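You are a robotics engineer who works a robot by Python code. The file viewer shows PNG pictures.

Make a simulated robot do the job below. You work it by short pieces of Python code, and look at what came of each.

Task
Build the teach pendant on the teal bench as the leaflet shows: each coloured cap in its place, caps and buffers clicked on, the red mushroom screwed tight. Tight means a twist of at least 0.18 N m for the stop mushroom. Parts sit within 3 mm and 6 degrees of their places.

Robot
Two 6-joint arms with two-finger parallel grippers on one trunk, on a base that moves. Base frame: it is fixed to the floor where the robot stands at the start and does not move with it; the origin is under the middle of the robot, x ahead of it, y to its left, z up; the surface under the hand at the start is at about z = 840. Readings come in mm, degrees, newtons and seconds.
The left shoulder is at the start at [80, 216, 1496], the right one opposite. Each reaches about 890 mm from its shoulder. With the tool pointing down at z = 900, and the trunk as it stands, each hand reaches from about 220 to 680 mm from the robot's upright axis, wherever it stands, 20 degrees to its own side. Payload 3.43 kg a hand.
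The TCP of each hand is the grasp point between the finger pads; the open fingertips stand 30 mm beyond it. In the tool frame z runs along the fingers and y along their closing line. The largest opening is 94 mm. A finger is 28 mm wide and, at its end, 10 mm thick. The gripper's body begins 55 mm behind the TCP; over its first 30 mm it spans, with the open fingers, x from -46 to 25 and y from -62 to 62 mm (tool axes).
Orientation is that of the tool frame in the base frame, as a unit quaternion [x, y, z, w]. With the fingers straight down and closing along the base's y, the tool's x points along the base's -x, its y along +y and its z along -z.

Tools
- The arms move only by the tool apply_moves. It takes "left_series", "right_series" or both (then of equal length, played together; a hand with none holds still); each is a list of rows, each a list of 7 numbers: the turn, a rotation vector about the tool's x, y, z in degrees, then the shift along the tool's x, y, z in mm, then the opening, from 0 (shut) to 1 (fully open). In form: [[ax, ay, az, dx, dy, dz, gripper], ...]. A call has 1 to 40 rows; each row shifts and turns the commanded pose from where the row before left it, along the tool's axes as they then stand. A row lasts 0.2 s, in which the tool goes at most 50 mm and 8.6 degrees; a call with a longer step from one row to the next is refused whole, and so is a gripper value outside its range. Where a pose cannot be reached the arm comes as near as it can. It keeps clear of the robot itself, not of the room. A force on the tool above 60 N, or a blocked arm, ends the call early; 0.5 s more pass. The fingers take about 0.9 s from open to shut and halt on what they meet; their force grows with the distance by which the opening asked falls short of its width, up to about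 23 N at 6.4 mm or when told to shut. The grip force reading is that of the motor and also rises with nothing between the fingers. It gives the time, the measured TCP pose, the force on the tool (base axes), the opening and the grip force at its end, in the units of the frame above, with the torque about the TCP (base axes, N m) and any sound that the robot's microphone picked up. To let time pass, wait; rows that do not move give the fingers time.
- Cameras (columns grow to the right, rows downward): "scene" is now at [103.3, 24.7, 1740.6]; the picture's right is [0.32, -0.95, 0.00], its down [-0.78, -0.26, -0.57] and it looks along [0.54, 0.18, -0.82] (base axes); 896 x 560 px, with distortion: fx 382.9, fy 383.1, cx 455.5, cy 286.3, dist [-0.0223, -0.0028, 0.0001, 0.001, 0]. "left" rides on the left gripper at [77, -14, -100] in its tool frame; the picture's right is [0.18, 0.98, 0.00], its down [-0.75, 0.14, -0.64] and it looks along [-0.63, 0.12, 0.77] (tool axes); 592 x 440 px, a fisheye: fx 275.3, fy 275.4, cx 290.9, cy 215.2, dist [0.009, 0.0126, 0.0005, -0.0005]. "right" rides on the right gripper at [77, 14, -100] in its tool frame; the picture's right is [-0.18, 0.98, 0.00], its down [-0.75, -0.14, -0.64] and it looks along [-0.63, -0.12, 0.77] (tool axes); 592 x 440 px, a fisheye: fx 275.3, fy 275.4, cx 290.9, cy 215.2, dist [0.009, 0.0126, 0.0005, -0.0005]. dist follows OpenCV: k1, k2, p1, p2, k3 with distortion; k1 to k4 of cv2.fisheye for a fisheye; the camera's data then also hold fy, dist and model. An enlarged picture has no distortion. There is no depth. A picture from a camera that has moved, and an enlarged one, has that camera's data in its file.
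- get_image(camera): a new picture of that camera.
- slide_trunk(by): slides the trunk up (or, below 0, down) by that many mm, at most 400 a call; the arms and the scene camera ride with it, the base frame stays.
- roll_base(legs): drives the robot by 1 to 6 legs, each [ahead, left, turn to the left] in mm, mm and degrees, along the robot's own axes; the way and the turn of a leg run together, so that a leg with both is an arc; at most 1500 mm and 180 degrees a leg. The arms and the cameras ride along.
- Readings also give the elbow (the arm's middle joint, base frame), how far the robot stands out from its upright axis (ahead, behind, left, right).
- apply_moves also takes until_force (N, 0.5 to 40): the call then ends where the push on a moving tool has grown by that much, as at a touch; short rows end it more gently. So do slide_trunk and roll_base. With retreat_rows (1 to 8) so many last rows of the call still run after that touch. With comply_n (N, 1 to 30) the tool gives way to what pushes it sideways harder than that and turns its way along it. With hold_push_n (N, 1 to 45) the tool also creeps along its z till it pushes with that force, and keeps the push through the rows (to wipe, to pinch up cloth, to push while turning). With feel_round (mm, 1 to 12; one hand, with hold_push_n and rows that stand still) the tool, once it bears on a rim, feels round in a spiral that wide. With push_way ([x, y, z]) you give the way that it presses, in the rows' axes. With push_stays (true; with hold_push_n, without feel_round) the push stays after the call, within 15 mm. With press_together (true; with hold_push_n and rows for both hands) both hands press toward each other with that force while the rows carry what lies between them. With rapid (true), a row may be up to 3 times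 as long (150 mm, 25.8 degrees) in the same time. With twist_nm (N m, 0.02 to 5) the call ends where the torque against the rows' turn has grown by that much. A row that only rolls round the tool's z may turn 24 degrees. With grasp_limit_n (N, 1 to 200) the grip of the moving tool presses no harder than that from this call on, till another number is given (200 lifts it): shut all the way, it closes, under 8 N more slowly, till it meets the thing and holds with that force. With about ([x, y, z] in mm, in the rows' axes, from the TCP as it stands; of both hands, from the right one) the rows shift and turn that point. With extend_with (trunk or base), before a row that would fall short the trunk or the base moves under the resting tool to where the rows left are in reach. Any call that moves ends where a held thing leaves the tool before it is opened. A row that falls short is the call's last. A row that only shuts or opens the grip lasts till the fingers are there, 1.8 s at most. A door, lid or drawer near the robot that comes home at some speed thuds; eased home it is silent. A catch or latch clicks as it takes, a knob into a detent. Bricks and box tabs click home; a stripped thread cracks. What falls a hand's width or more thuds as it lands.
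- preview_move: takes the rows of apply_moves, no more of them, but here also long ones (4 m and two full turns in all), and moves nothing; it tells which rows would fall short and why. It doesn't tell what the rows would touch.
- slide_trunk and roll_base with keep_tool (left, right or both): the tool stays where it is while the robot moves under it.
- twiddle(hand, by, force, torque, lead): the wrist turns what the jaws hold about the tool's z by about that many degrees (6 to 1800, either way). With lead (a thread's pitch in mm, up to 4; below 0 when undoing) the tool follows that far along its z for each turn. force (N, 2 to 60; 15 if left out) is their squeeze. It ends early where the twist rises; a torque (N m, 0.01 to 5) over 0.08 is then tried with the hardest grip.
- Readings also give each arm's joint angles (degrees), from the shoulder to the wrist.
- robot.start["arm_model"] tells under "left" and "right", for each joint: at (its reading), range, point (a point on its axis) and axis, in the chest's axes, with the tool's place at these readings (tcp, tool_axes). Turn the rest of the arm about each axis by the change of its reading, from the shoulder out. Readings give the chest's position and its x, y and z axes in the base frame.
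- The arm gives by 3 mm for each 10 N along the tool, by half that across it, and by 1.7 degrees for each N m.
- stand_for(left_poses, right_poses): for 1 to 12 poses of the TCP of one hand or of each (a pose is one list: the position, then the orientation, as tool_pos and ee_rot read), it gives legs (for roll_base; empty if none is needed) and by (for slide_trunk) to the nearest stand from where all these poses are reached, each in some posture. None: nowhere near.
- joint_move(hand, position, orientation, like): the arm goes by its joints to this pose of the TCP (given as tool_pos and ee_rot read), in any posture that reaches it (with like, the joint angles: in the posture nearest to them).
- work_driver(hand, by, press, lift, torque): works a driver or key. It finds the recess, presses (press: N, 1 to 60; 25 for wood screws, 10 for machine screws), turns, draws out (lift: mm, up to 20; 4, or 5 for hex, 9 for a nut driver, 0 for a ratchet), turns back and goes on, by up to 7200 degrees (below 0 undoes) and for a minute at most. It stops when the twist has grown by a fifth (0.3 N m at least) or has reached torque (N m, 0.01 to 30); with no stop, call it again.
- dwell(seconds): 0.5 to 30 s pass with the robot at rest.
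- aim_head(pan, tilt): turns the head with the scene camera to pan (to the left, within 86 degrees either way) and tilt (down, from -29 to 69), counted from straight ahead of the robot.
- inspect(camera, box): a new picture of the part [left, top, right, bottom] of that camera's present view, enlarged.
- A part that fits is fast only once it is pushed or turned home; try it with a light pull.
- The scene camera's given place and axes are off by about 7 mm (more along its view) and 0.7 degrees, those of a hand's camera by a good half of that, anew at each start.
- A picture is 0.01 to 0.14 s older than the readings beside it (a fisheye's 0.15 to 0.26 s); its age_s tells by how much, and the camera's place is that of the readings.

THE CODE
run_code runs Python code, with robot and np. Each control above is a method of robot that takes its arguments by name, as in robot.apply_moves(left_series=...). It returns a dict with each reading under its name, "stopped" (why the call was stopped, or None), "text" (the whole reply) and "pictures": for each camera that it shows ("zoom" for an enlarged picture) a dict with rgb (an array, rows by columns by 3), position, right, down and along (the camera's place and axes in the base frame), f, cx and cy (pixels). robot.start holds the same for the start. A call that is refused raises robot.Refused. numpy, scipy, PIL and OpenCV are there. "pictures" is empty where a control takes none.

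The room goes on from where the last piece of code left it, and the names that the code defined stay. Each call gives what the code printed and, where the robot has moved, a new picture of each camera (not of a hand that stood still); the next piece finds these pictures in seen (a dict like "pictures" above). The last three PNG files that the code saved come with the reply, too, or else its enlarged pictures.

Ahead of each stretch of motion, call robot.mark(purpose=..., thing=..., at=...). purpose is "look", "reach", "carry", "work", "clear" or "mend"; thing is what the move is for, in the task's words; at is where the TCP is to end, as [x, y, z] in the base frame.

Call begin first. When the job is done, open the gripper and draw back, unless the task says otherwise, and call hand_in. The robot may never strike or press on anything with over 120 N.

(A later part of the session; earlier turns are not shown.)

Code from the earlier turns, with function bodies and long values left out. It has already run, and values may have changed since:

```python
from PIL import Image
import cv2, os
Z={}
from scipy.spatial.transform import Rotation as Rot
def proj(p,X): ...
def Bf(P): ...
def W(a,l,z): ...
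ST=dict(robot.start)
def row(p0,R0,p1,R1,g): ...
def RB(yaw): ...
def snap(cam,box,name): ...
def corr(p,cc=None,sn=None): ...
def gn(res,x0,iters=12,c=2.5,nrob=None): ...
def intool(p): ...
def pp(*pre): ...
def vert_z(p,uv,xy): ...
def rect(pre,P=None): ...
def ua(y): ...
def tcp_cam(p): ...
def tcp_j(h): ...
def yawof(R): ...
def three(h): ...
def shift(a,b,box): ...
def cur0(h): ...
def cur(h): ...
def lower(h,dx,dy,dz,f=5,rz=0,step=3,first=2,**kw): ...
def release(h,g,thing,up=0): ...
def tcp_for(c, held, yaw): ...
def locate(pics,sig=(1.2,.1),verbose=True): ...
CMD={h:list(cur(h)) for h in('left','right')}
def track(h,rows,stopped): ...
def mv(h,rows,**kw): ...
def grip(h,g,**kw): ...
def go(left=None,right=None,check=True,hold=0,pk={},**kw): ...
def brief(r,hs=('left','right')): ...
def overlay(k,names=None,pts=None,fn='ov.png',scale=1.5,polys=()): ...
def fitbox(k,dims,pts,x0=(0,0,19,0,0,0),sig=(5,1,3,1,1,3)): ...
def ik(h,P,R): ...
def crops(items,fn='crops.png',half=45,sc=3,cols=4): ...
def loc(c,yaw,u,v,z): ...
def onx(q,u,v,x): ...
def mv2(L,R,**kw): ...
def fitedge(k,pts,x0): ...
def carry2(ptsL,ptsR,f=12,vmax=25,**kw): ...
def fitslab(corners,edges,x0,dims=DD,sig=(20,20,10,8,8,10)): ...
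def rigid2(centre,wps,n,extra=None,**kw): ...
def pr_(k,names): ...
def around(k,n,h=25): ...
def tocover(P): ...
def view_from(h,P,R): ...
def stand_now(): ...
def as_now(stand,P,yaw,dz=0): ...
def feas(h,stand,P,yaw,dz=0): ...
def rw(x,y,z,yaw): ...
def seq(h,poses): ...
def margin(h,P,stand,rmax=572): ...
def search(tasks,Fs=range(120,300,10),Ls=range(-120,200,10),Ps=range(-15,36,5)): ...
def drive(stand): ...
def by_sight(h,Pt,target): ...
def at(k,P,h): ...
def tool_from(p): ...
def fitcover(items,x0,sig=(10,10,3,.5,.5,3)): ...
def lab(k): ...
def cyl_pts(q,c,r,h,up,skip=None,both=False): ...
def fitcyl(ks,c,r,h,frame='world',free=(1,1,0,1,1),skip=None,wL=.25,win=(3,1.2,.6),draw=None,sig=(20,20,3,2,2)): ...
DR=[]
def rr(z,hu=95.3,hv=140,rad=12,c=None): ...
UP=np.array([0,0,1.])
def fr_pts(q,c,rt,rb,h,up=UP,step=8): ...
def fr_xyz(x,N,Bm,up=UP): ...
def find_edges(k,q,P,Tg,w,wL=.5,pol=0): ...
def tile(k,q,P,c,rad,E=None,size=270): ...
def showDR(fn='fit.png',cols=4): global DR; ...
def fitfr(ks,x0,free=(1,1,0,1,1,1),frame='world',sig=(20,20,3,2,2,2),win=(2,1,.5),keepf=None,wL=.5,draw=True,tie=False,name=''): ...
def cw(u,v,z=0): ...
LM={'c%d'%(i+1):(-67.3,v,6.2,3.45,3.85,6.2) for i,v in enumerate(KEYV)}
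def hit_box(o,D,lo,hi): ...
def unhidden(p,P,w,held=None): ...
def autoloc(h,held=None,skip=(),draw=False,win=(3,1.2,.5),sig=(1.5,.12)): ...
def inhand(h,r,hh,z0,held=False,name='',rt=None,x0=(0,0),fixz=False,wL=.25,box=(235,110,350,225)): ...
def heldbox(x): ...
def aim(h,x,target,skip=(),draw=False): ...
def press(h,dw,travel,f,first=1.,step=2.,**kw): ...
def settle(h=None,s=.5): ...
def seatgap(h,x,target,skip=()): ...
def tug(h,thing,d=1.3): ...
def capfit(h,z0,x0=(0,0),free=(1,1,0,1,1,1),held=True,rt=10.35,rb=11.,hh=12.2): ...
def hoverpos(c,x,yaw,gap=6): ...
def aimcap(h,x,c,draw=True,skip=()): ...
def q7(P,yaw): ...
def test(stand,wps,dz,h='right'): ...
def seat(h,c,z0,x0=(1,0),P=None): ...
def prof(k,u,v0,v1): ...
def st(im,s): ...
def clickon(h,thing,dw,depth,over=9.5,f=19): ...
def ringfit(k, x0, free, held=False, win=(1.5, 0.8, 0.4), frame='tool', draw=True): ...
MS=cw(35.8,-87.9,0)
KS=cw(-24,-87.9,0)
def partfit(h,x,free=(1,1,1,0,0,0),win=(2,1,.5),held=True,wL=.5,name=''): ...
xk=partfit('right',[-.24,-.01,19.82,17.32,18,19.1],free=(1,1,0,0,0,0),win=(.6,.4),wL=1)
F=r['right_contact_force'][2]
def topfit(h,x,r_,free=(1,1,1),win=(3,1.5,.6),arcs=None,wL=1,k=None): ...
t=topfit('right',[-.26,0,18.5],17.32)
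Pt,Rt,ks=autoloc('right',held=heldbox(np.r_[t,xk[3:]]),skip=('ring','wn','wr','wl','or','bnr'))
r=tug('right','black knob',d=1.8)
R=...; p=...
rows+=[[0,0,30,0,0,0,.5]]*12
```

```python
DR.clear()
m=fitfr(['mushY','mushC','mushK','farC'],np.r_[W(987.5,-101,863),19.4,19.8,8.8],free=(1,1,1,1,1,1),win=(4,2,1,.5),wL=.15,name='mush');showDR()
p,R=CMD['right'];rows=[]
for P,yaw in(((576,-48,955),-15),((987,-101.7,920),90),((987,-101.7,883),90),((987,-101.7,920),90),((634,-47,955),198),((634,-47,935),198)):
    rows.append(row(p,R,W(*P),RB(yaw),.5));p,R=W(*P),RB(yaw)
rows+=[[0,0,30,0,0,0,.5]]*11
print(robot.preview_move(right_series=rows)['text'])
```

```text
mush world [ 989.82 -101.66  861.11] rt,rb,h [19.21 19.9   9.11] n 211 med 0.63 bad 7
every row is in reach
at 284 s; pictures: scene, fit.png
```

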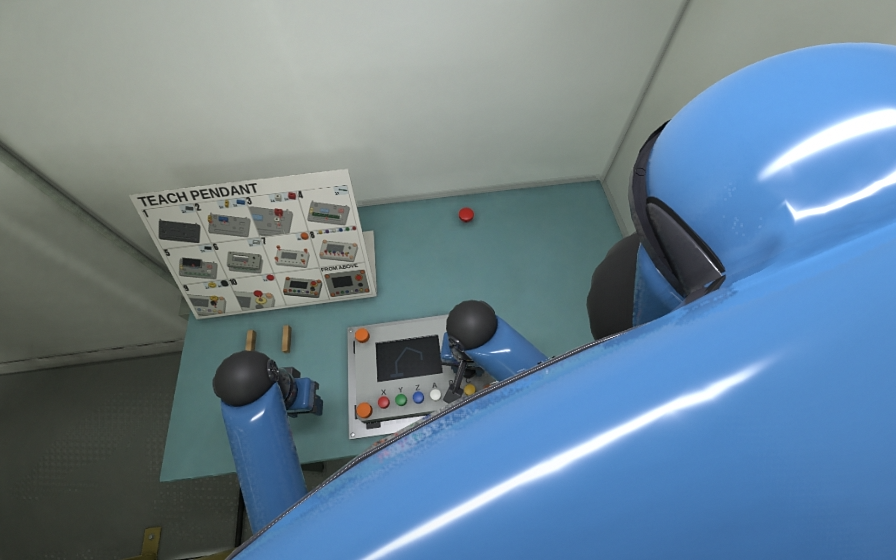

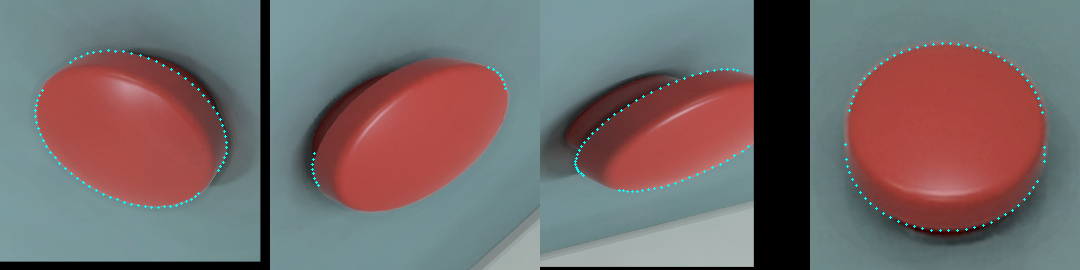

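```python
release('right',.56,'black knob',up=30)
CMD['right'][0]=cur('right')[0]+[0,0,.5]
LM.pop('kstem');LM['knob']=(-24,-87.9,19.1,17.32,18,19.1)
c=Bf(cur('right')[0])
robot.mark(purpose='reach',thing='red mushroom',at=W(988.5,-101.5,882).tolist())
r=go(right=[(W(c[0],c[1],955),RB(-15),.56),(W(770,-73,951),RB(36),.6),(W(975,-100,925),RB(90),.6),(W(988.5,-101.5,903),RB(90),.6),(W(988.5,-101.5,882),RB(90),.6)],pk=dict(vmax=36,blend=15),hold=2)
if r:
    DR.clear();z0=cur('right')[0][2]-861.5
    xm=partfit('right',[0,0,z0,19.3,20,9.2],free=(1,1,0,1,1,1),win=(4,2,1,.5),held=False,wL=.15);showDR()
    Image.fromarray((255*(Z['in_right']['rgb']/255.)**.7).astype(np.uint8)).save('mu.png')
```

```text
t=285.2 right B=[576.4 -48.2 926.1] yaw=-15.12 tilt=[ 0.08 -0.05] F=[-0.4 -0.8  0.1] T=[-0.01  0.    0.  ] w=52.7 gf=0.1 
t=289.5 right B=[ 987.3 -101.3  881.3] yaw=90.13 tilt=[-0.06 -0.18] F=[ 0.1  0.7 -0.4] T=[-0.   -0.01  0.  ] w=56.9 gf=0.0 
 miss {'right': (array([-1.2,  0.2, -0.7]), array([-0.06,  0.18, -0.13]))}
 tool [ 1.36 -2.58 19.76] rt,rb,h [19.4  19.78  8.41] n 72 med 0.19 bad 0
at 290 s; pictures: scene, right, fit.png, mu.png
```

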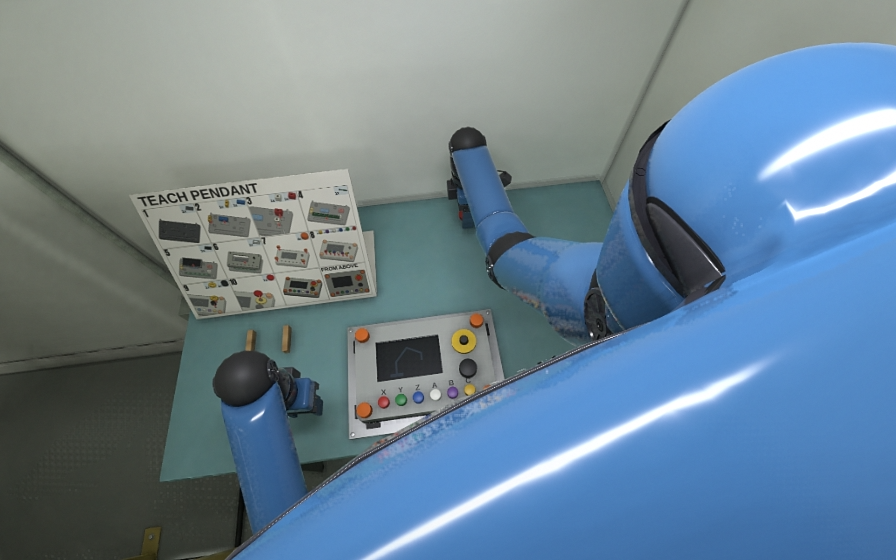

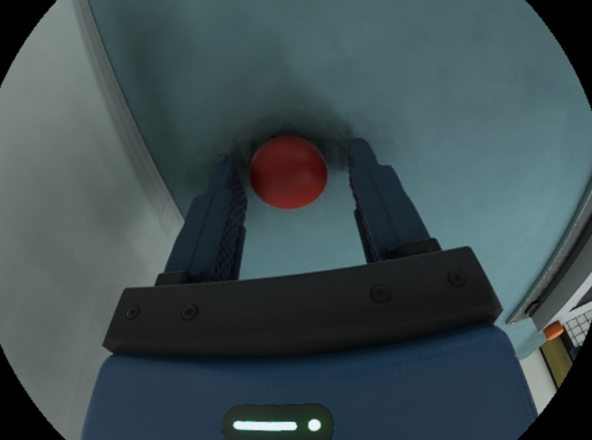

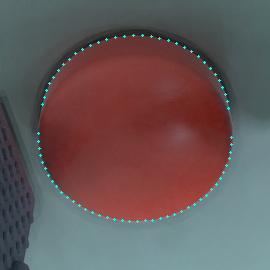

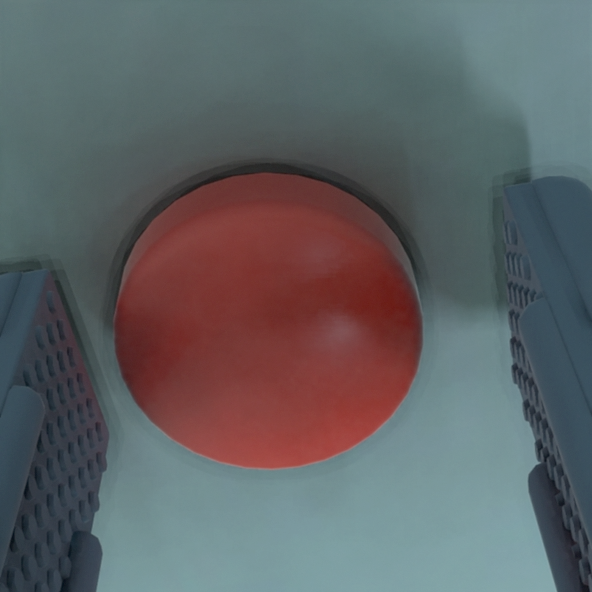

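```python
r=mv('right',[[0,0,0,.6,-2.7,1,.6],[0,0,0,0,0,0,0]])
DR.clear();xm=partfit('right',[0,0,20,19.6,20,8.5],win=(2,1,.5),wL=.15)
HM=19.2
x6=np.r_[xm[:3],20,20,HM];tr=hoverpos(MS+[0,0,16.6],x6,198,gap=5.5);c=Bf(cur('right')[0]);print(tr)
robot.mark(purpose='carry',thing='red mushroom',at=W(*tr).tolist())
r=go(right=[(W(c[0],c[1],908),RB(90),0),(W(960,-97,932),RB(90),0),(W(800,-72,956),RB(142),0),(W(tr[0],tr[1],957),RB(198),0),(W(*tr),RB(198),0)],pk=dict(vmax=36,blend=20),hold=2)
if r:
    xm=partfit('right',xm,win=(1.5,1,.5),wL=.15);showDR()
    x6=np.r_[xm[:3],20,20,HM]
    Pt,Rt,ks=autoloc('right',held=heldbox(x6),draw=True)
    dm=Bf(Pt+Rt@np.r_[xm[:2],xm[2]+HM]-MS);print('bottom rel stem foot',dm.round(2))
```

```text
t=291.1 right B=[ 990.7 -100.8  880.4] yaw=90.13 tilt=[-0.06 -0.18] F=[-0.5 -0.7 -0.2] T=[-0.01 -0.02 -0.02] w=38.0 gf=22.7 
 tool [ 0.34 -0.07 19.88] rt,rb,h [19.6 20.   8.5] n 30 med 0.19 bad 0
[634.12 -46.92 946.88]
t=295.4 right B=[633.  -47.6 948. ] yaw=-161.94 tilt=[-0.35 -0.27] F=[ 0.4 -0.9  0.5] T=[ 0.02 -0.02  0.01] w=37.6 gf=21.6 
 miss {'right': (array([-1.1, -0.7,  1.1]), array([-0.15, -0.42, -0.06]))}
 tool [ 0.65  0.69 20.47] rt,rb,h [19.6 20.   8.5] n 21 med 0.56 bad 2
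loc right [633.03 -47.43 946.91] yaw -161.89 tilt [-0.34 -0.2 ] d [-0.11 -1.65  2.    0.01  0.1   0.08] {'bfl': (15, 0.04), 'bfr': (70, 0.11), 'bnl': (25, 0.26), 'k1': (29, 0.01), 'k2': (37, 0.04), 'k3': (40, 0.06), 'knob': (5, 0.26), 'of': (57, 0.21), 'ol': (39, 0.05), 'on': (18, 0.06), 'or': (13, 0.1), 'ring': (10, 0.11), 'wf': (31, 0.22), 'wl': (32, 0.15), 'wn': (54, 0.05), 'wr': (22, 0.3)}
bottom rel stem foot [-0.8  -1.28 21.54]
at 295 s; pictures: scene, right, fit.png, loc.png
```

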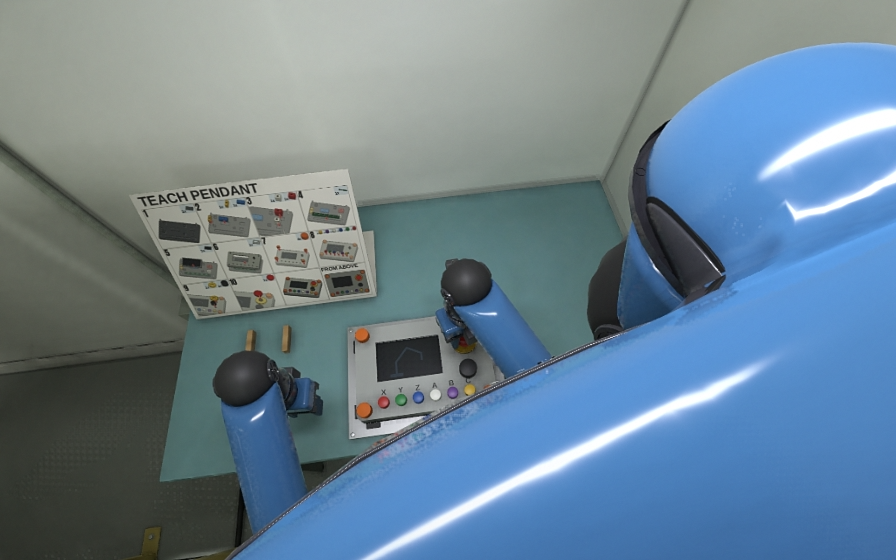

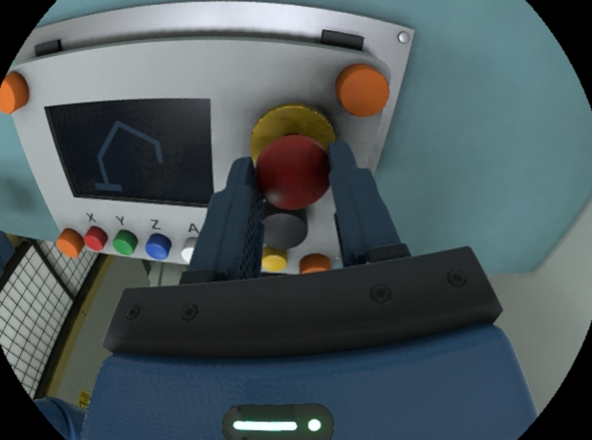

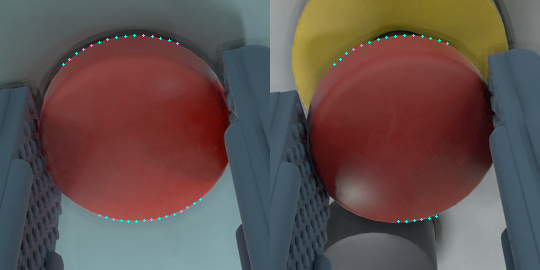

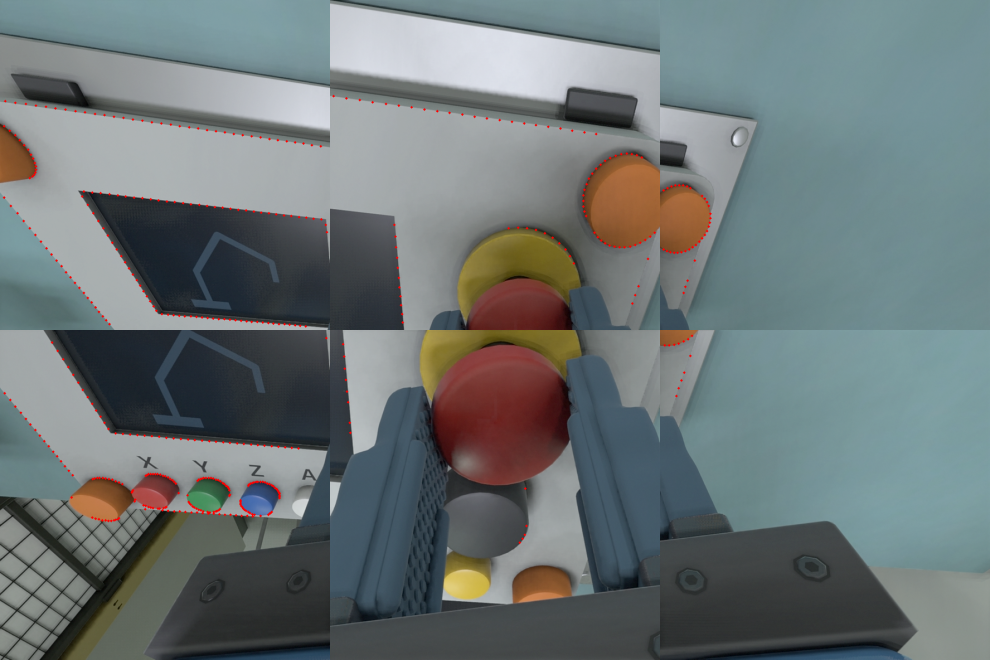

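```python
snap('right',(240,118,348,226),'m_in');snap('left',(0,195,70,265),'m_L');snap('scene',(430,320,500,365),'m_S')
Image.fromarray(np.hstack([(255*(Z[k]['rgb']/255.)**.55).astype(np.uint8) for k in('m_in','m_L')])).save('a.png')
Image.fromarray((255*(Z['m_S']['rgb']/255.)**.7).astype(np.uint8)).save('b.png')
r=settle('right')
```

```text
t=295.9 right B=[632.9 -47.7 948. ] yaw=-162.00 tilt=[-0.35 -0.27] F=[-0.5 -0.7 -0.2] T=[-0.01  0.   -0.03] w=37.6 gf=21.9
at 296 s; pictures: scene, a.png, b.png
```

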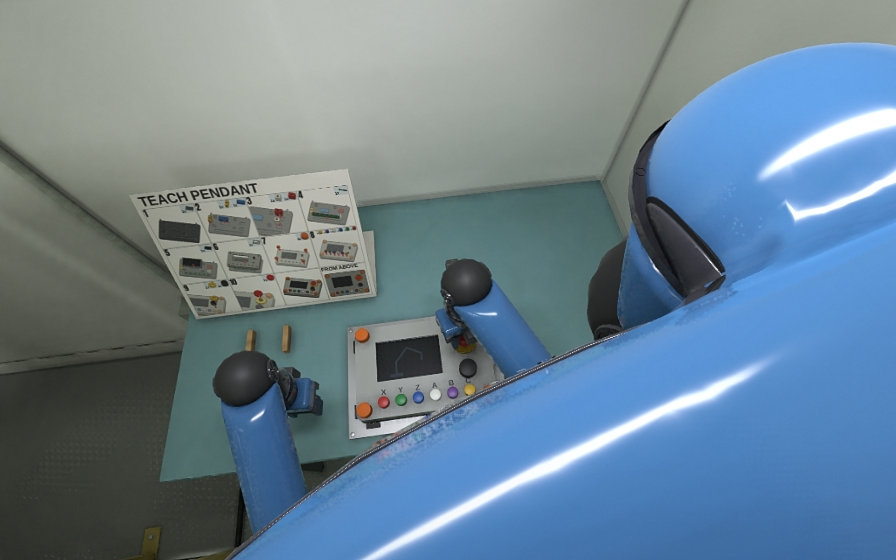

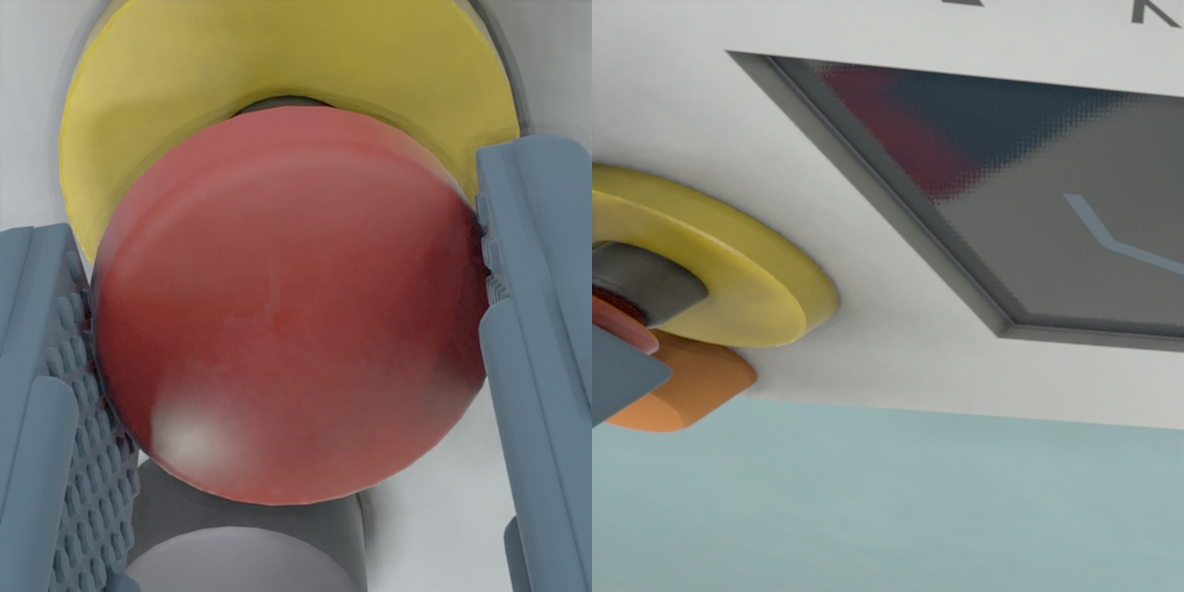

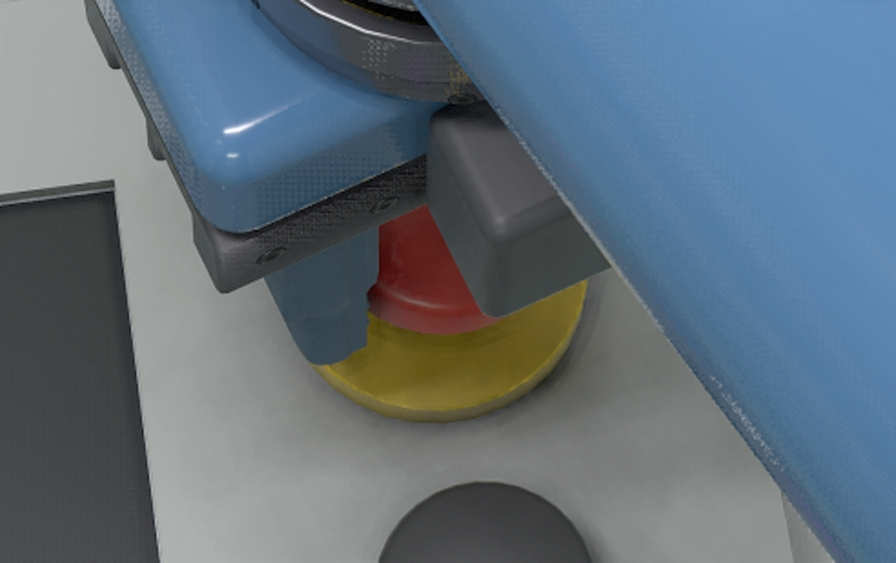

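```python
def tiltfit(k,x0,win=(2,1.2,.6,.4),dims=(19.6,20,8.5),ymax=.86,draw='t.png'):
    q=intool(Z[k]);x=np.array(x0,float)   # cx,cy,cz (top centre), rx, ry (deg)
    a=np.radians(np.arange(0,360,3));N0=np.c_[np.cos(a),np.sin(a),0*a]
    def model(x,Bm=None):
        R=Rot.from_rotvec(np.radians([x[3],x[4],0])).as_matrix();N=N0@R.T;ax=R[:,2]
        if Bm is None: Bm=(np.sum((q['position']-(x[:3]+dims[0]*N))*N,1)>0).astype(float)[:,None]
        return x[:3]+(dims[0]+(dims[1]-dims[0])*Bm)*N+Bm*dims[2]*ax,np.cross(-ax,N),Bm
    for w in win:
        P,Tg,Bm=model(x);ok,E,nr,pm=find_edges(k,q,P,Tg,w,.15);ok&=np.abs(N0[:,1])<ymax
        s=gn(lambda y:np.r_[np.sum((proj(q,model(y,Bm)[0][ok])-E[ok])*nr[ok],1)/max(.1*pm,.5),(y-x0)/np.array([5,5,5,20,20])],x,iters=10,c=1.5,nrob=int(ok.sum()));x=s.x
    im=(255*(Z[k]['rgb']/255.)**.55).astype(np.uint8).copy()
    for u in proj(q,model(x)[0][ok]): cv2.circle(im,tuple(map(int,u.round())),1,(0,255,0),-1)
    R=Rot.from_rotvec(np.radians([x[3],x[4],0])).as_matrix()
    for u in proj(q,x[:3]+dims[0]*.97*N0[::2]@R.T): cv2.circle(im,tuple(map(int,u.round())),1,(0,0,255),-1)
    Image.fromarray(im).save(draw);print('tilt fit',x.round(2),int(ok.sum()),np.median(np.abs(s.fun[:-5])).round(2));return x
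for x0 in([.5,.3,20,0,0],[.5,1,20,8,0],[.5,1,20,-8,0]): xt=tiltfit('m_in',x0)
```

```text
tilt fit [ 0.37  0.9  21.18  9.41 -0.49] 78 0.34
tilt fit [ 0.37  0.9  21.18  9.37 -0.51] 78 0.33
tilt fit [ 0.37  0.9  21.17  9.42 -0.49] 78 0.29
at 296 s; pictures: t.png
```

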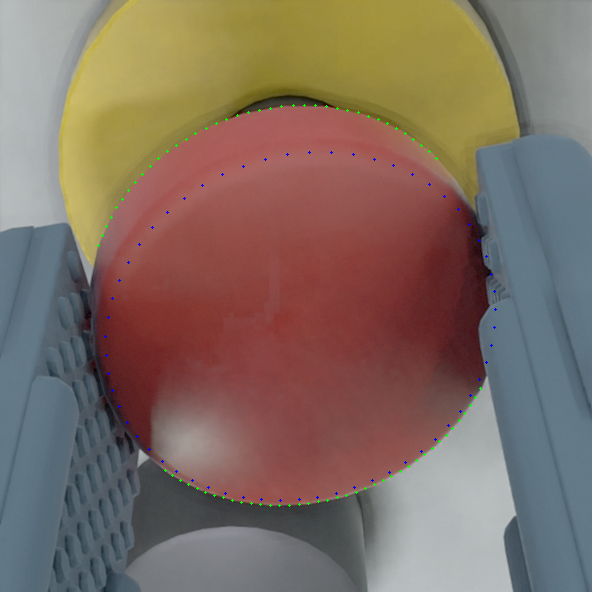

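```python
def mush_state(xt):
    Pt,Rt,ks=autoloc('right',held=heldbox(np.r_[xt[:3],21,21,HM]),skip=('ring','or','wr'))
    ax=Rot.from_rotvec(np.radians([xt[3],xt[4],0])).as_matrix()[:,2];bt=xt[:3]+HM*ax
    aw=Rt@ax;d=Pt+Rt@bt-MS;print('axis tilt',(Bf(aw)[:2]*57.3).round(2),'bottom rel stem foot',Bf(d).round(2));return Pt,Rt,aw,bt,d
Pt,Rt,aw,bt,d=mush_state(xt)
rv=np.cross(aw,[0,0,-1]);rv=rv/np.linalg.norm(rv)*np.arcsin(np.linalg.norm(rv));Rd=Rot.from_rotvec(rv).as_matrix()
Pn=MS+[0,0,16.6+4]-Rd@Rt@bt
p1=CMD['right'][0]+(Pn-Pt);R1=Rd@CMD['right'][1];print(Bf(Pn-Pt).round(2))
robot.mark(purpose='mend',thing='red mushroom',at=p1.tolist())
r=go(right=[(p1,R1,0)],pk=dict(wmax=4),hold=2)
if r:
    snap('right',(240,118,348,226),'m_in');xt=tiltfit('m_in',xt)
    Pt,Rt,aw,bt,d=mush_state(xt)
```

```text
loc right [632.6  -47.65 946.72] yaw -161.98 tilt [-0.35 -0.1 ] d [ 0.25 -1.53  2.48  0.02 -0.03  0.06] {'bfl': (15, 0.06), 'bfr': (71, 0.1), 'bnl': (27, 0.26), 'k1': (30, 0.05), 'k2': (36, 0.05), 'k3': (41, 0.1), 'knob': (4, 0.33), 'of': (55, 0.21), 'ol': (39, 0.05), 'on': (18, 0.06), 'wf': (31, 0.22), 'wl': (32, 0.11), 'wn': (54, 0.05)}
axis tilt [-3.71  8.68] bottom rel stem foot [-2.55  1.22 20.91]
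[-0.06  4.88 -0.48]
t=297.4 right B=[633.4 -42.6 947.4] yaw=-161.90 tilt=[ 3.6 -8.5] F=[-0.3 -0.3 -1. ] T=[ 0.03 -0.01 -0.03] w=37.6 gf=21.0 
 miss {'right': (array([-0.1, -0.2,  0.4]), array([ 0.23,  0.01, -0.03]))}
tilt fit [ 0.34  0.88 21.2   9.17 -0.36] 78 0.15
loc right [633.56 -41.77 945.93] yaw -161.78 tilt [ 3.55 -8.58] d [-1.36 -1.42  1.93 -0.07 -0.04 -0.01] {'bfr': (75, 0.1), 'bnl': (31, 0.2), 'k1': (21, 0.07), 'k2': (18, 0.09), 'k3': (16, 0.11), 'knob': (3, 0.47), 'of': (46, 0.21), 'ol': (6, 0.31), 'wf': (32, 0.21), 'wl': (27, 0.03), 'wn': (28, 0.06)}
axis tilt [ 0.37 -0.01] bottom rel stem foot [ 1.18  1.08 20.26]
at 297 s; pictures: scene, right, t.png
```

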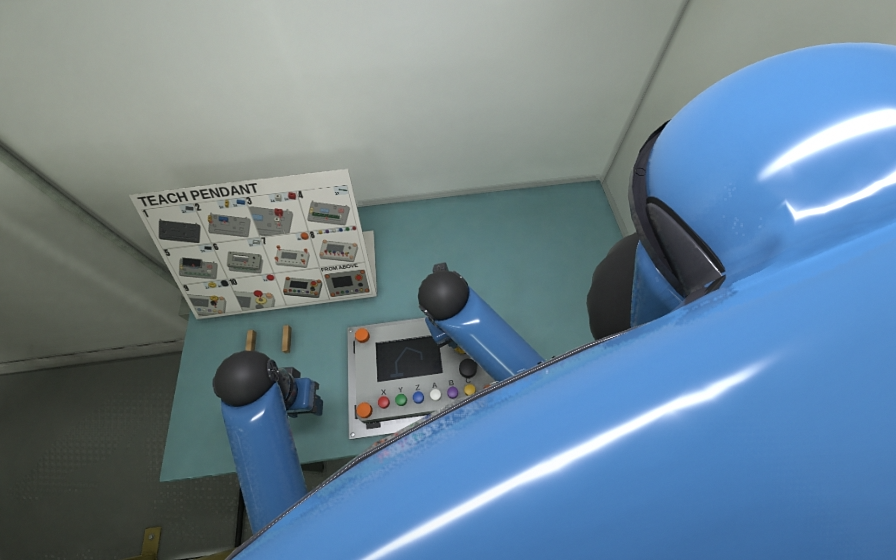

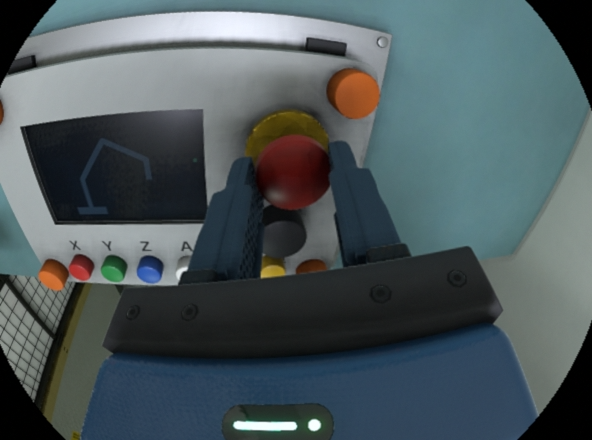

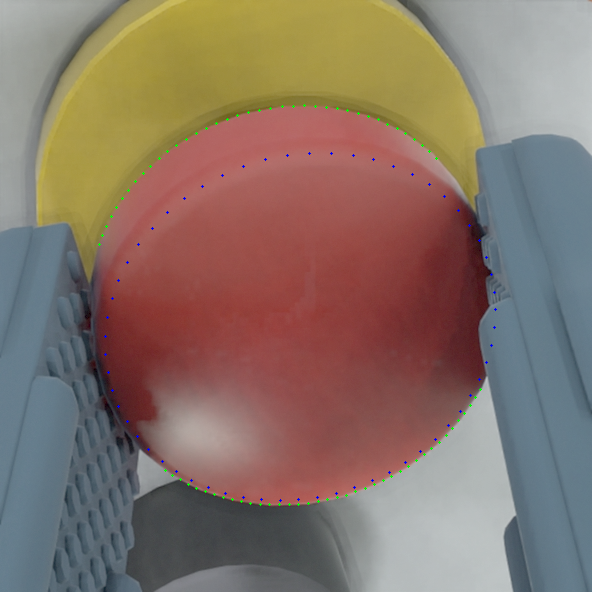

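```python
snap('left',(0,200,60,260),'m_L');snap('scene',(430,320,500,365),'m_S')
PtL,RtL,_=autoloc('left')
snap('left',(0,200,60,260),'m_L')
a=np.radians(np.arange(0,360,6));C=np.c_[np.cos(a),np.sin(a),0*a]
def overlay(k,items,g=.55):
    im=(255*(Z[k]['rgb']/255.)**g).astype(np.uint8).copy();q=corr(Z[k])
    for c,r_,col in items:
        for u in proj(q,c+r_*C):
            if np.all(np.abs(u)<3000): cv2.circle(im,tuple(map(int,u.round())),1,col,-1)
    return im
bm=MS+d
it=[(MS+[0,0,7.1],26,(255,0,0)),(MS+[0,0,7.1],8.9,(255,0,0)),(MS+[0,0,16.6],8.6,(255,0,255)),(bm,14,(0,255,255)),(bm+[0,0,HM-8.5],20,(0,255,0)),(bm+[0,0,HM],19.6,(0,0,255))]
Image.fromarray(np.hstack([overlay('m_L',it),overlay('m_L',[])])).save('a.png')
DR.clear()
Image.fromarray(overlay('m_S',it,.7)).save('b.png')
```

```text
loc left [530.51 265.02 942.8 ] yaw -2.56 tilt [-0.24  0.1 ] d [-0.61 -0.52 -0.05  0.    0.07  0.15] {'bnl': (49, 0.21), 'k1': (51, 0.06), 'k2': (42, 0.05), 'k3': (27, 0.1), 'k4': (1, 0.05), 'of': (2, 0.1), 'ol': (32, 0.04), 'on': (23, 0.05), 'ring': (2, 0.3), 'wf': (1, 0.16), 'wl': (12, 0.06), 'wn': (56, 0.05), 'wr': (15, 0.06)}
at 297 s; pictures: a.png, b.png
```

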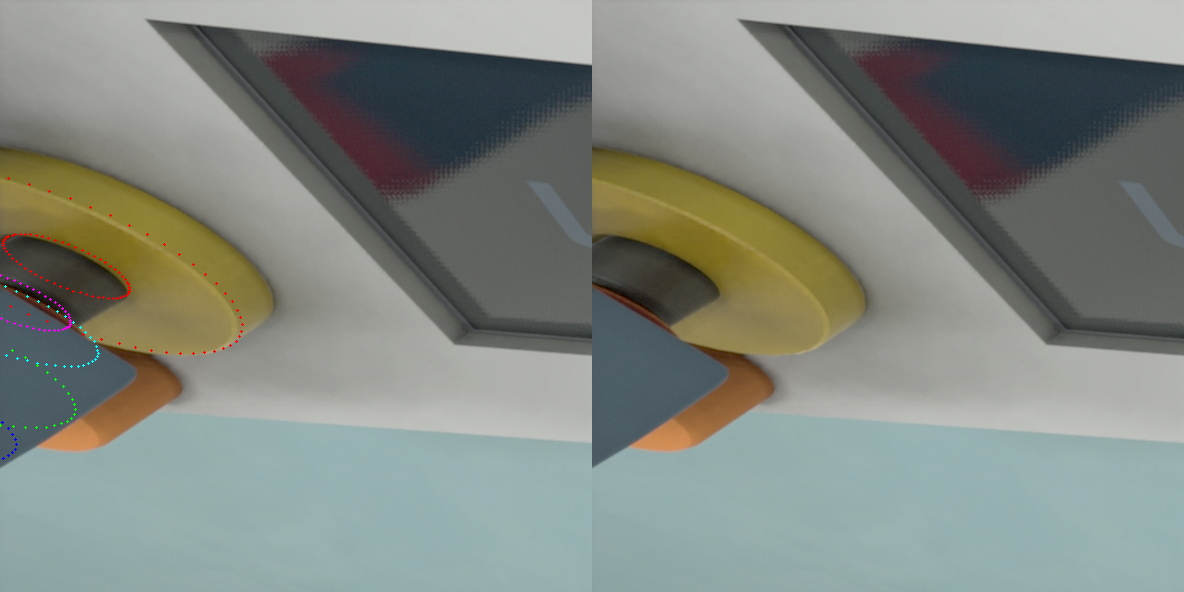

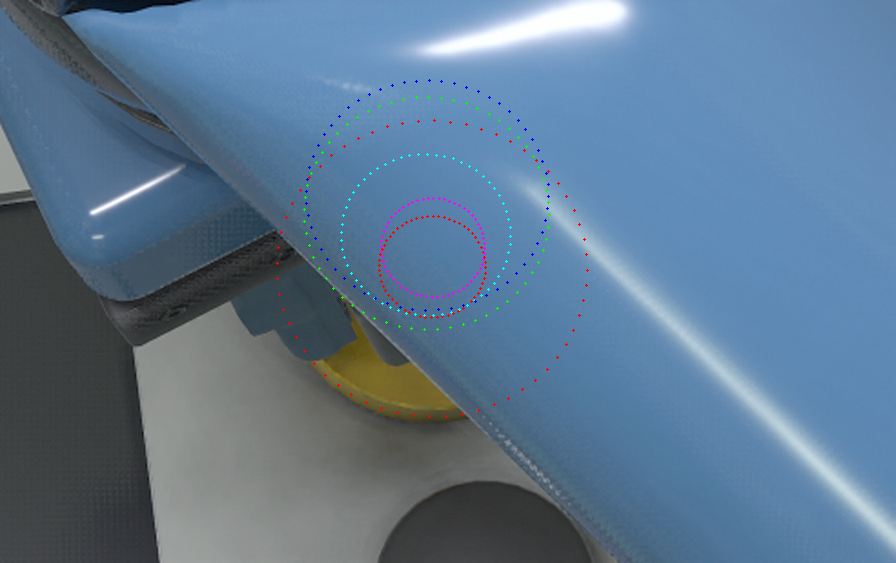

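```python
robot.mark(purpose='carry',thing='red mushroom',at=(cur('right')[0]+W(-1.2,-1.1,-10)).tolist())
r=press('right',[-1.2,-1.1,0],16,3,first=1.,step=1.5)
snap('right',(240,118,348,226),'m_in');xt=tiltfit('m_in',xt)
Pt,Rt,aw,bt,d=mush_state(xt)
```

```text
t=299.4 right B=[632.3 -43.3 939.4] yaw=-161.82 tilt=[ 3.59 -8.34] F=[0.3 0.1 0.1] T=[ 0.08  0.11 -0.01] w=37.6 gf=22.2 stopped in row 8 (right hand): the force on the tool changed by as much as was asked; the commanded pose now lies on the row's line, as far along as the tool got
tilt fit [ 0.38  0.9  21.4   9.48 -1.07] 78 0.19
loc right [632.87 -42.94 937.97] yaw -161.77 tilt [ 3.44 -8.43] d [-1.26 -1.91  0.86 -0.09  0.04 -0.02] {'bfr': (71, 0.09), 'bnl': (30, 0.22), 'k1': (21, 0.1), 'k2': (14, 0.11), 'k3': (3, 0.05), 'knob': (3, 0.33), 'of': (39, 0.19), 'wf': (33, 0.16), 'wl': (23, 0.06), 'wn': (28, 0.06)}
axis tilt [-0.52  0.21] bottom rel stem foot [ 0.2   0.01 12.08]
at 299 s; pictures: scene, right, t.png
```

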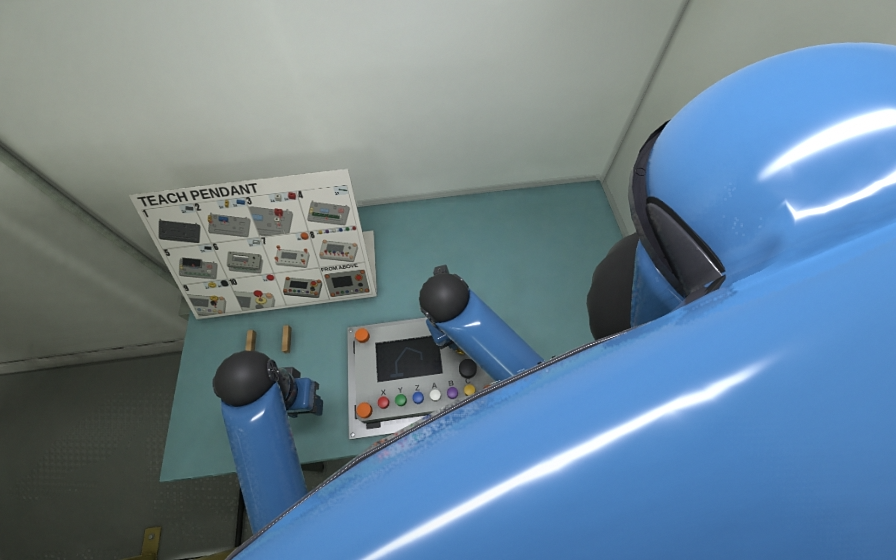

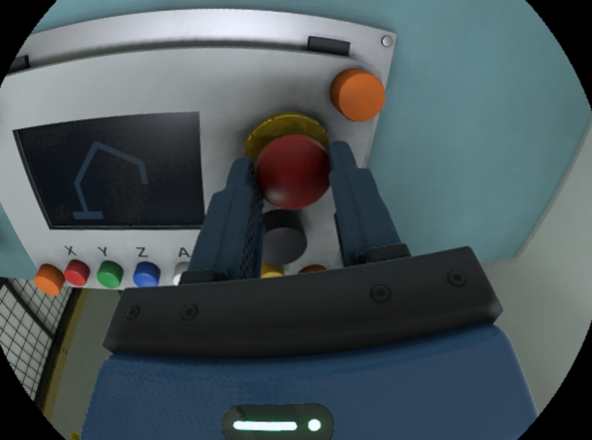

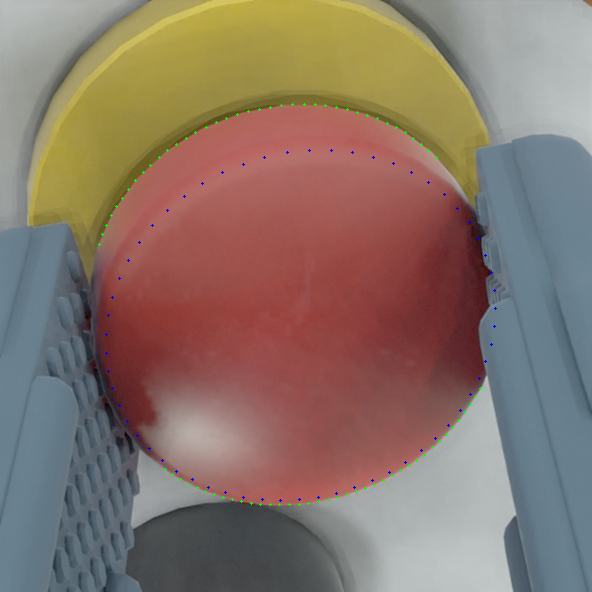

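```python
print([l for l in r['text'].split('\n') if 'right joints' in l or 'right_joint' in l])
top=MS+d+[0,0,HM]
Pn=np.r_[MS[:2],top[2]+19.6]
# level attitude by sight
Rl=RB(199);Rd=Rl@Rt.T
p1=CMD['right'][0]+(Pn-Pt);R1=Rd@CMD['right'][1];print(Bf(Pn-Pt).round(2),np.degrees(Rot.from_matrix(Rd).magnitude()).round(2))
robot.mark(purpose='reach',thing='red mushroom',at=p1.tolist())
r=grip('right',.52)
r=go(right=[(p1,R1,.52)],pk=dict(wmax=4),hold=2)
if r:
    snap('right',(240,118,348,226),'m_in');xt=tiltfit('m_in',[0,0,20,0,0],ymax=1.1)
    Pt,Rt,aw,bt,d=mush_state(xt)
```

```text
['right_joint angles: [-12.2, -20.9, 0.0, 129.8, -9.3, -111.7, -158.8]', "right joints allow a turn about the tool's z of: [330.0, -10.0]"]
[ 1.55 -3.81 -1.38] 9.18
t=300.2 right B=[633.3 -43.4 938.6] yaw=-161.86 tilt=[ 3.45 -8.85] F=[ 0.9  0.6 -0.7] T=[-0.03  0.01  0.04] w=48.7 gf=0.0 
t=301.7 right B=[633.5 -46.6 938.9] yaw=-160.95 tilt=[ 0.18 -0.52] F=[-0.4 -0.2  0.1] T=[-0.02  0.01 -0.01] w=48.7 gf=0.1 
 miss {'right': (array([-0.3,  0.4,  0.9]), array([-0.29, -0.12, -0.21]))}
tilt fit [ 0.61  0.47 20.85  0.98 -0.08] 120 0.38
loc right [634.25 -46.56 937.99] yaw -160.96 tilt [ 0.17 -0.38] d [ 0.4  -0.97  1.21 -0.05 -0.01 -0.15] {'bfl': (10, 0.28), 'bfr': (74, 0.07), 'bnl': (25, 0.22), 'k1': (26, 0.05), 'k2': (37, 0.06), 'k3': (19, 0.09), 'knob': (6, 0.18), 'of': (53, 0.18), 'ol': (30, 0.05), 'on': (11, 0.06), 'wf': (31, 0.22), 'wl': (33, 0.11), 'wn': (37, 0.05)}
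axis tilt [-0.22  0.52] bottom rel stem foot [ 0.56 -0.02 12.25]
at 302 s; pictures: scene, right, t.png
```

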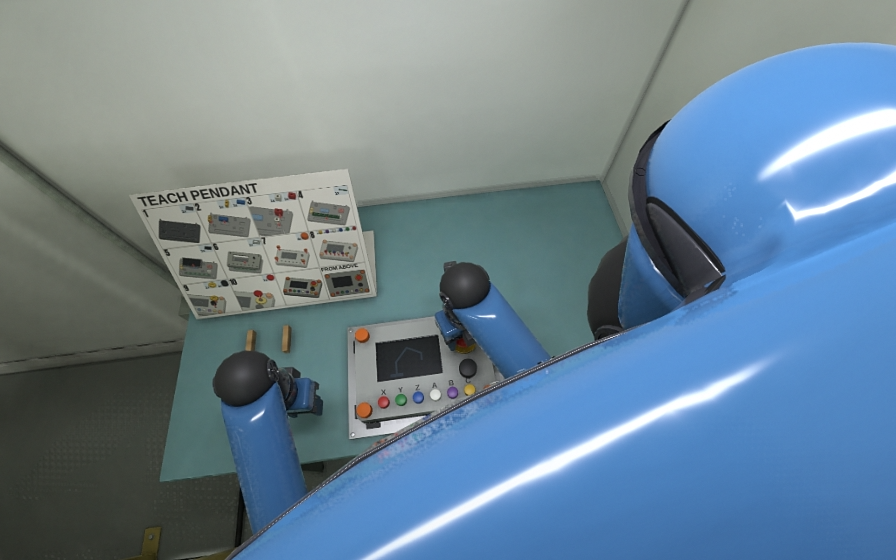

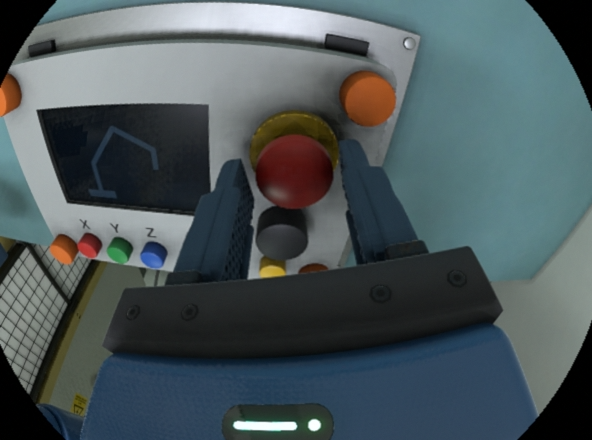

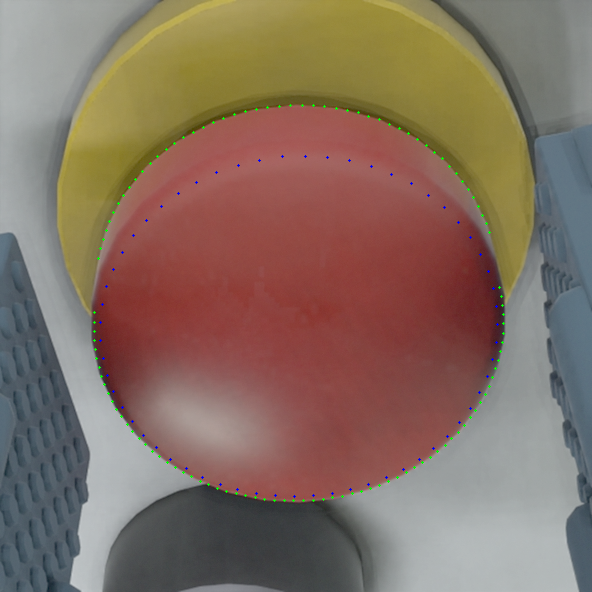

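```python
robot.mark(purpose='work',thing='red mushroom',at=(cur('right')[0]+[0,0,-4]).tolist())
r=mv('right',[[.35,0,0,.3,.4,.9,.52],[0,0,0,0,0,0,0]],grasp_limit_n=13)
rows=[[0,0,a_,0,0,0,0] for a_ in [5,10]+[15]*19+[12,6]]
pv=robot.preview_move(right_series=rows)['text'];print(pv)
if 'every row' in pv:
    r=mv('right',rows,hold_push_n=3,twist_nm=.12)
    r=settle('right')
    snap('right',(240,118,348,226),'m_in');xt=tiltfit('m_in',[0,0,20,0,0])
    Pt,Rt,aw,bt,d=mush_state(xt)
```

```text
t=303.1 right B=[634.6 -47.7 938.1] yaw=-161.04 tilt=[0.35 0.01] F=[-0.4 -1.3  1.1] T=[ 0.    0.03 -0.01] w=38.4 gf=13.8 
every row is in reach
t=308.1 right B=[634.7 -47.1 936.4] yaw=-119.01 tilt=[-0.08  0.07] F=[-0.7  0.4  0.1] T=[-0.01 -0.11  0.03] w=38.4 gf=13.7 
t=308.7 right B=[635.  -47.1 936.3] yaw=-118.89 tilt=[-0.14  0.05] F=[-0.7  1.2  0.2] T=[-0.09  0.01 -0.01] w=38.4 gf=13.2 
tilt fit [ 0.27 -0.12 19.53  0.12 -0.32] 78 0.24
loc right [634.8  -46.96 935.43] yaw -118.79 tilt [-0.14 -0.05] d [-1.17 -2.14  1.26 -0.05  0.06  0.02] {'bfr': (62, 0.06), 'k1': (16, 0.05), 'k2': (49, 0.05), 'k3': (90, 0.05), 'k4': (87, 0.05), 'k5': (64, 0.05), 'k6': (14, 0.16), 'of': (30, 0.1), 'on': (62, 0.0), 'wf': (10, 0.26), 'wn': (37, 0.16)}
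axis tilt [-0.4  -0.27] bottom rel stem foot [ 0.23 -0.03 11.  ]
at 309 s; pictures: scene, right, t.png
```

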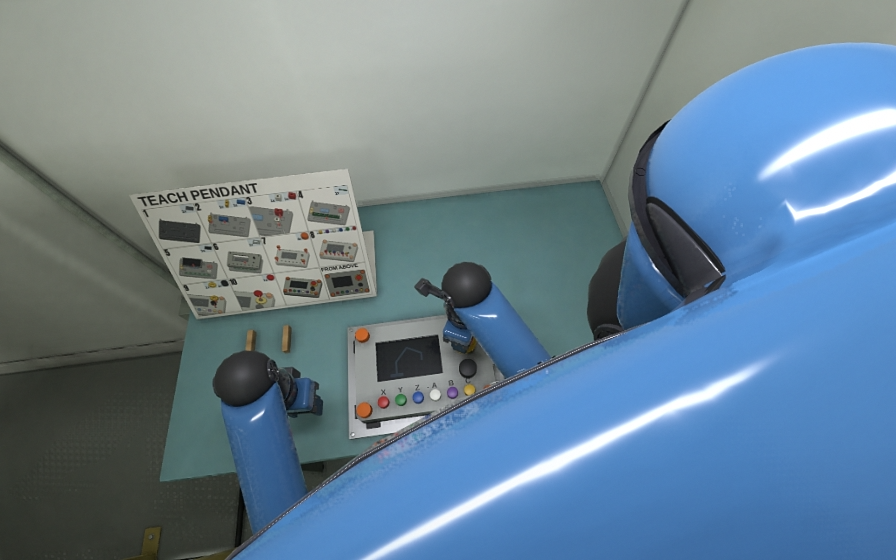

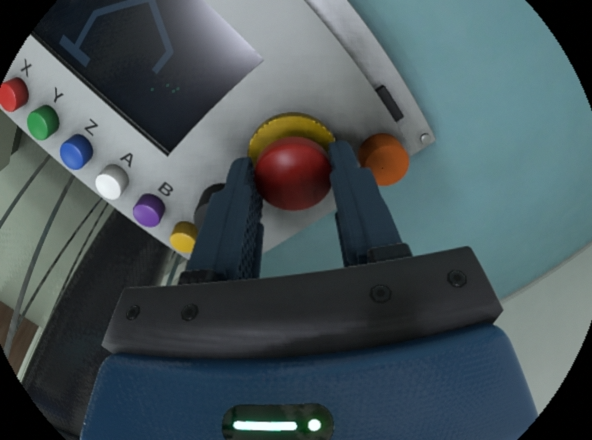

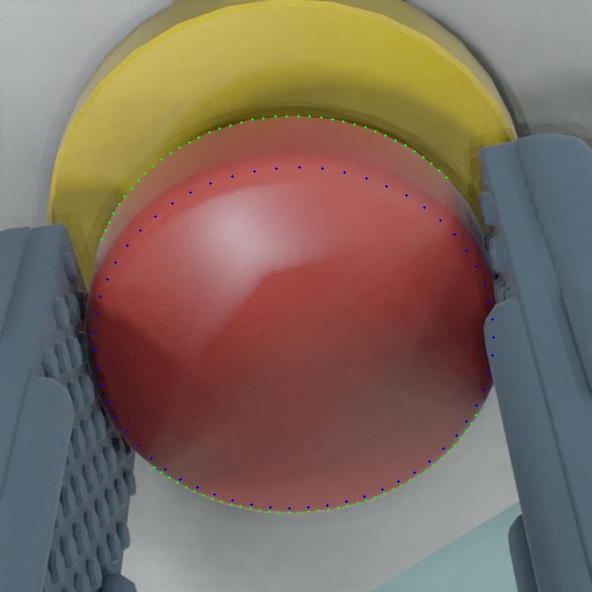

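```python
print(r['text'][-420:])
snap('left',(0,200,60,260),'m_L');snap('scene',(430,320,500,365),'m_S')
bm=MS+d
it=[(MS+[0,0,7.1],26,(255,0,0)),(MS+[0,0,7.1],8.9,(255,0,0)),(bm,14,(0,255,255)),(bm+[0,0,HM-8.5],20,(0,255,0)),(bm+[0,0,HM],19.6,(0,0,255))]
Image.fromarray(np.hstack([overlay('m_L',it),overlay('m_L',[])])).save('a.png')
```

```text
_width: 38.4
right_grip_force: 13.2
right_joint angles: [-2.2, -22.5, 0.0, 130.8, 0.1, -108.4, 151.4]
right_elbow: [422.9, -70.6, 1077.4]
trunk travel left (down, up): [-757.0, 83.0]
robot x, y, heading: [268.3, 87.0, 50.7]
stands out: [406.0, 395.0, 356.0, 379.0]
chest position: [267.8, 86.5, 1426.2]
chest axes: [[0.6311, 0.7757, 0.0], [-0.7757, 0.6311, -0.0001], [-0.0001, 0.0001, 1.0]]
head pan, tilt: [-38.0, 61.9]
at 309 s; pictures: a.png
```

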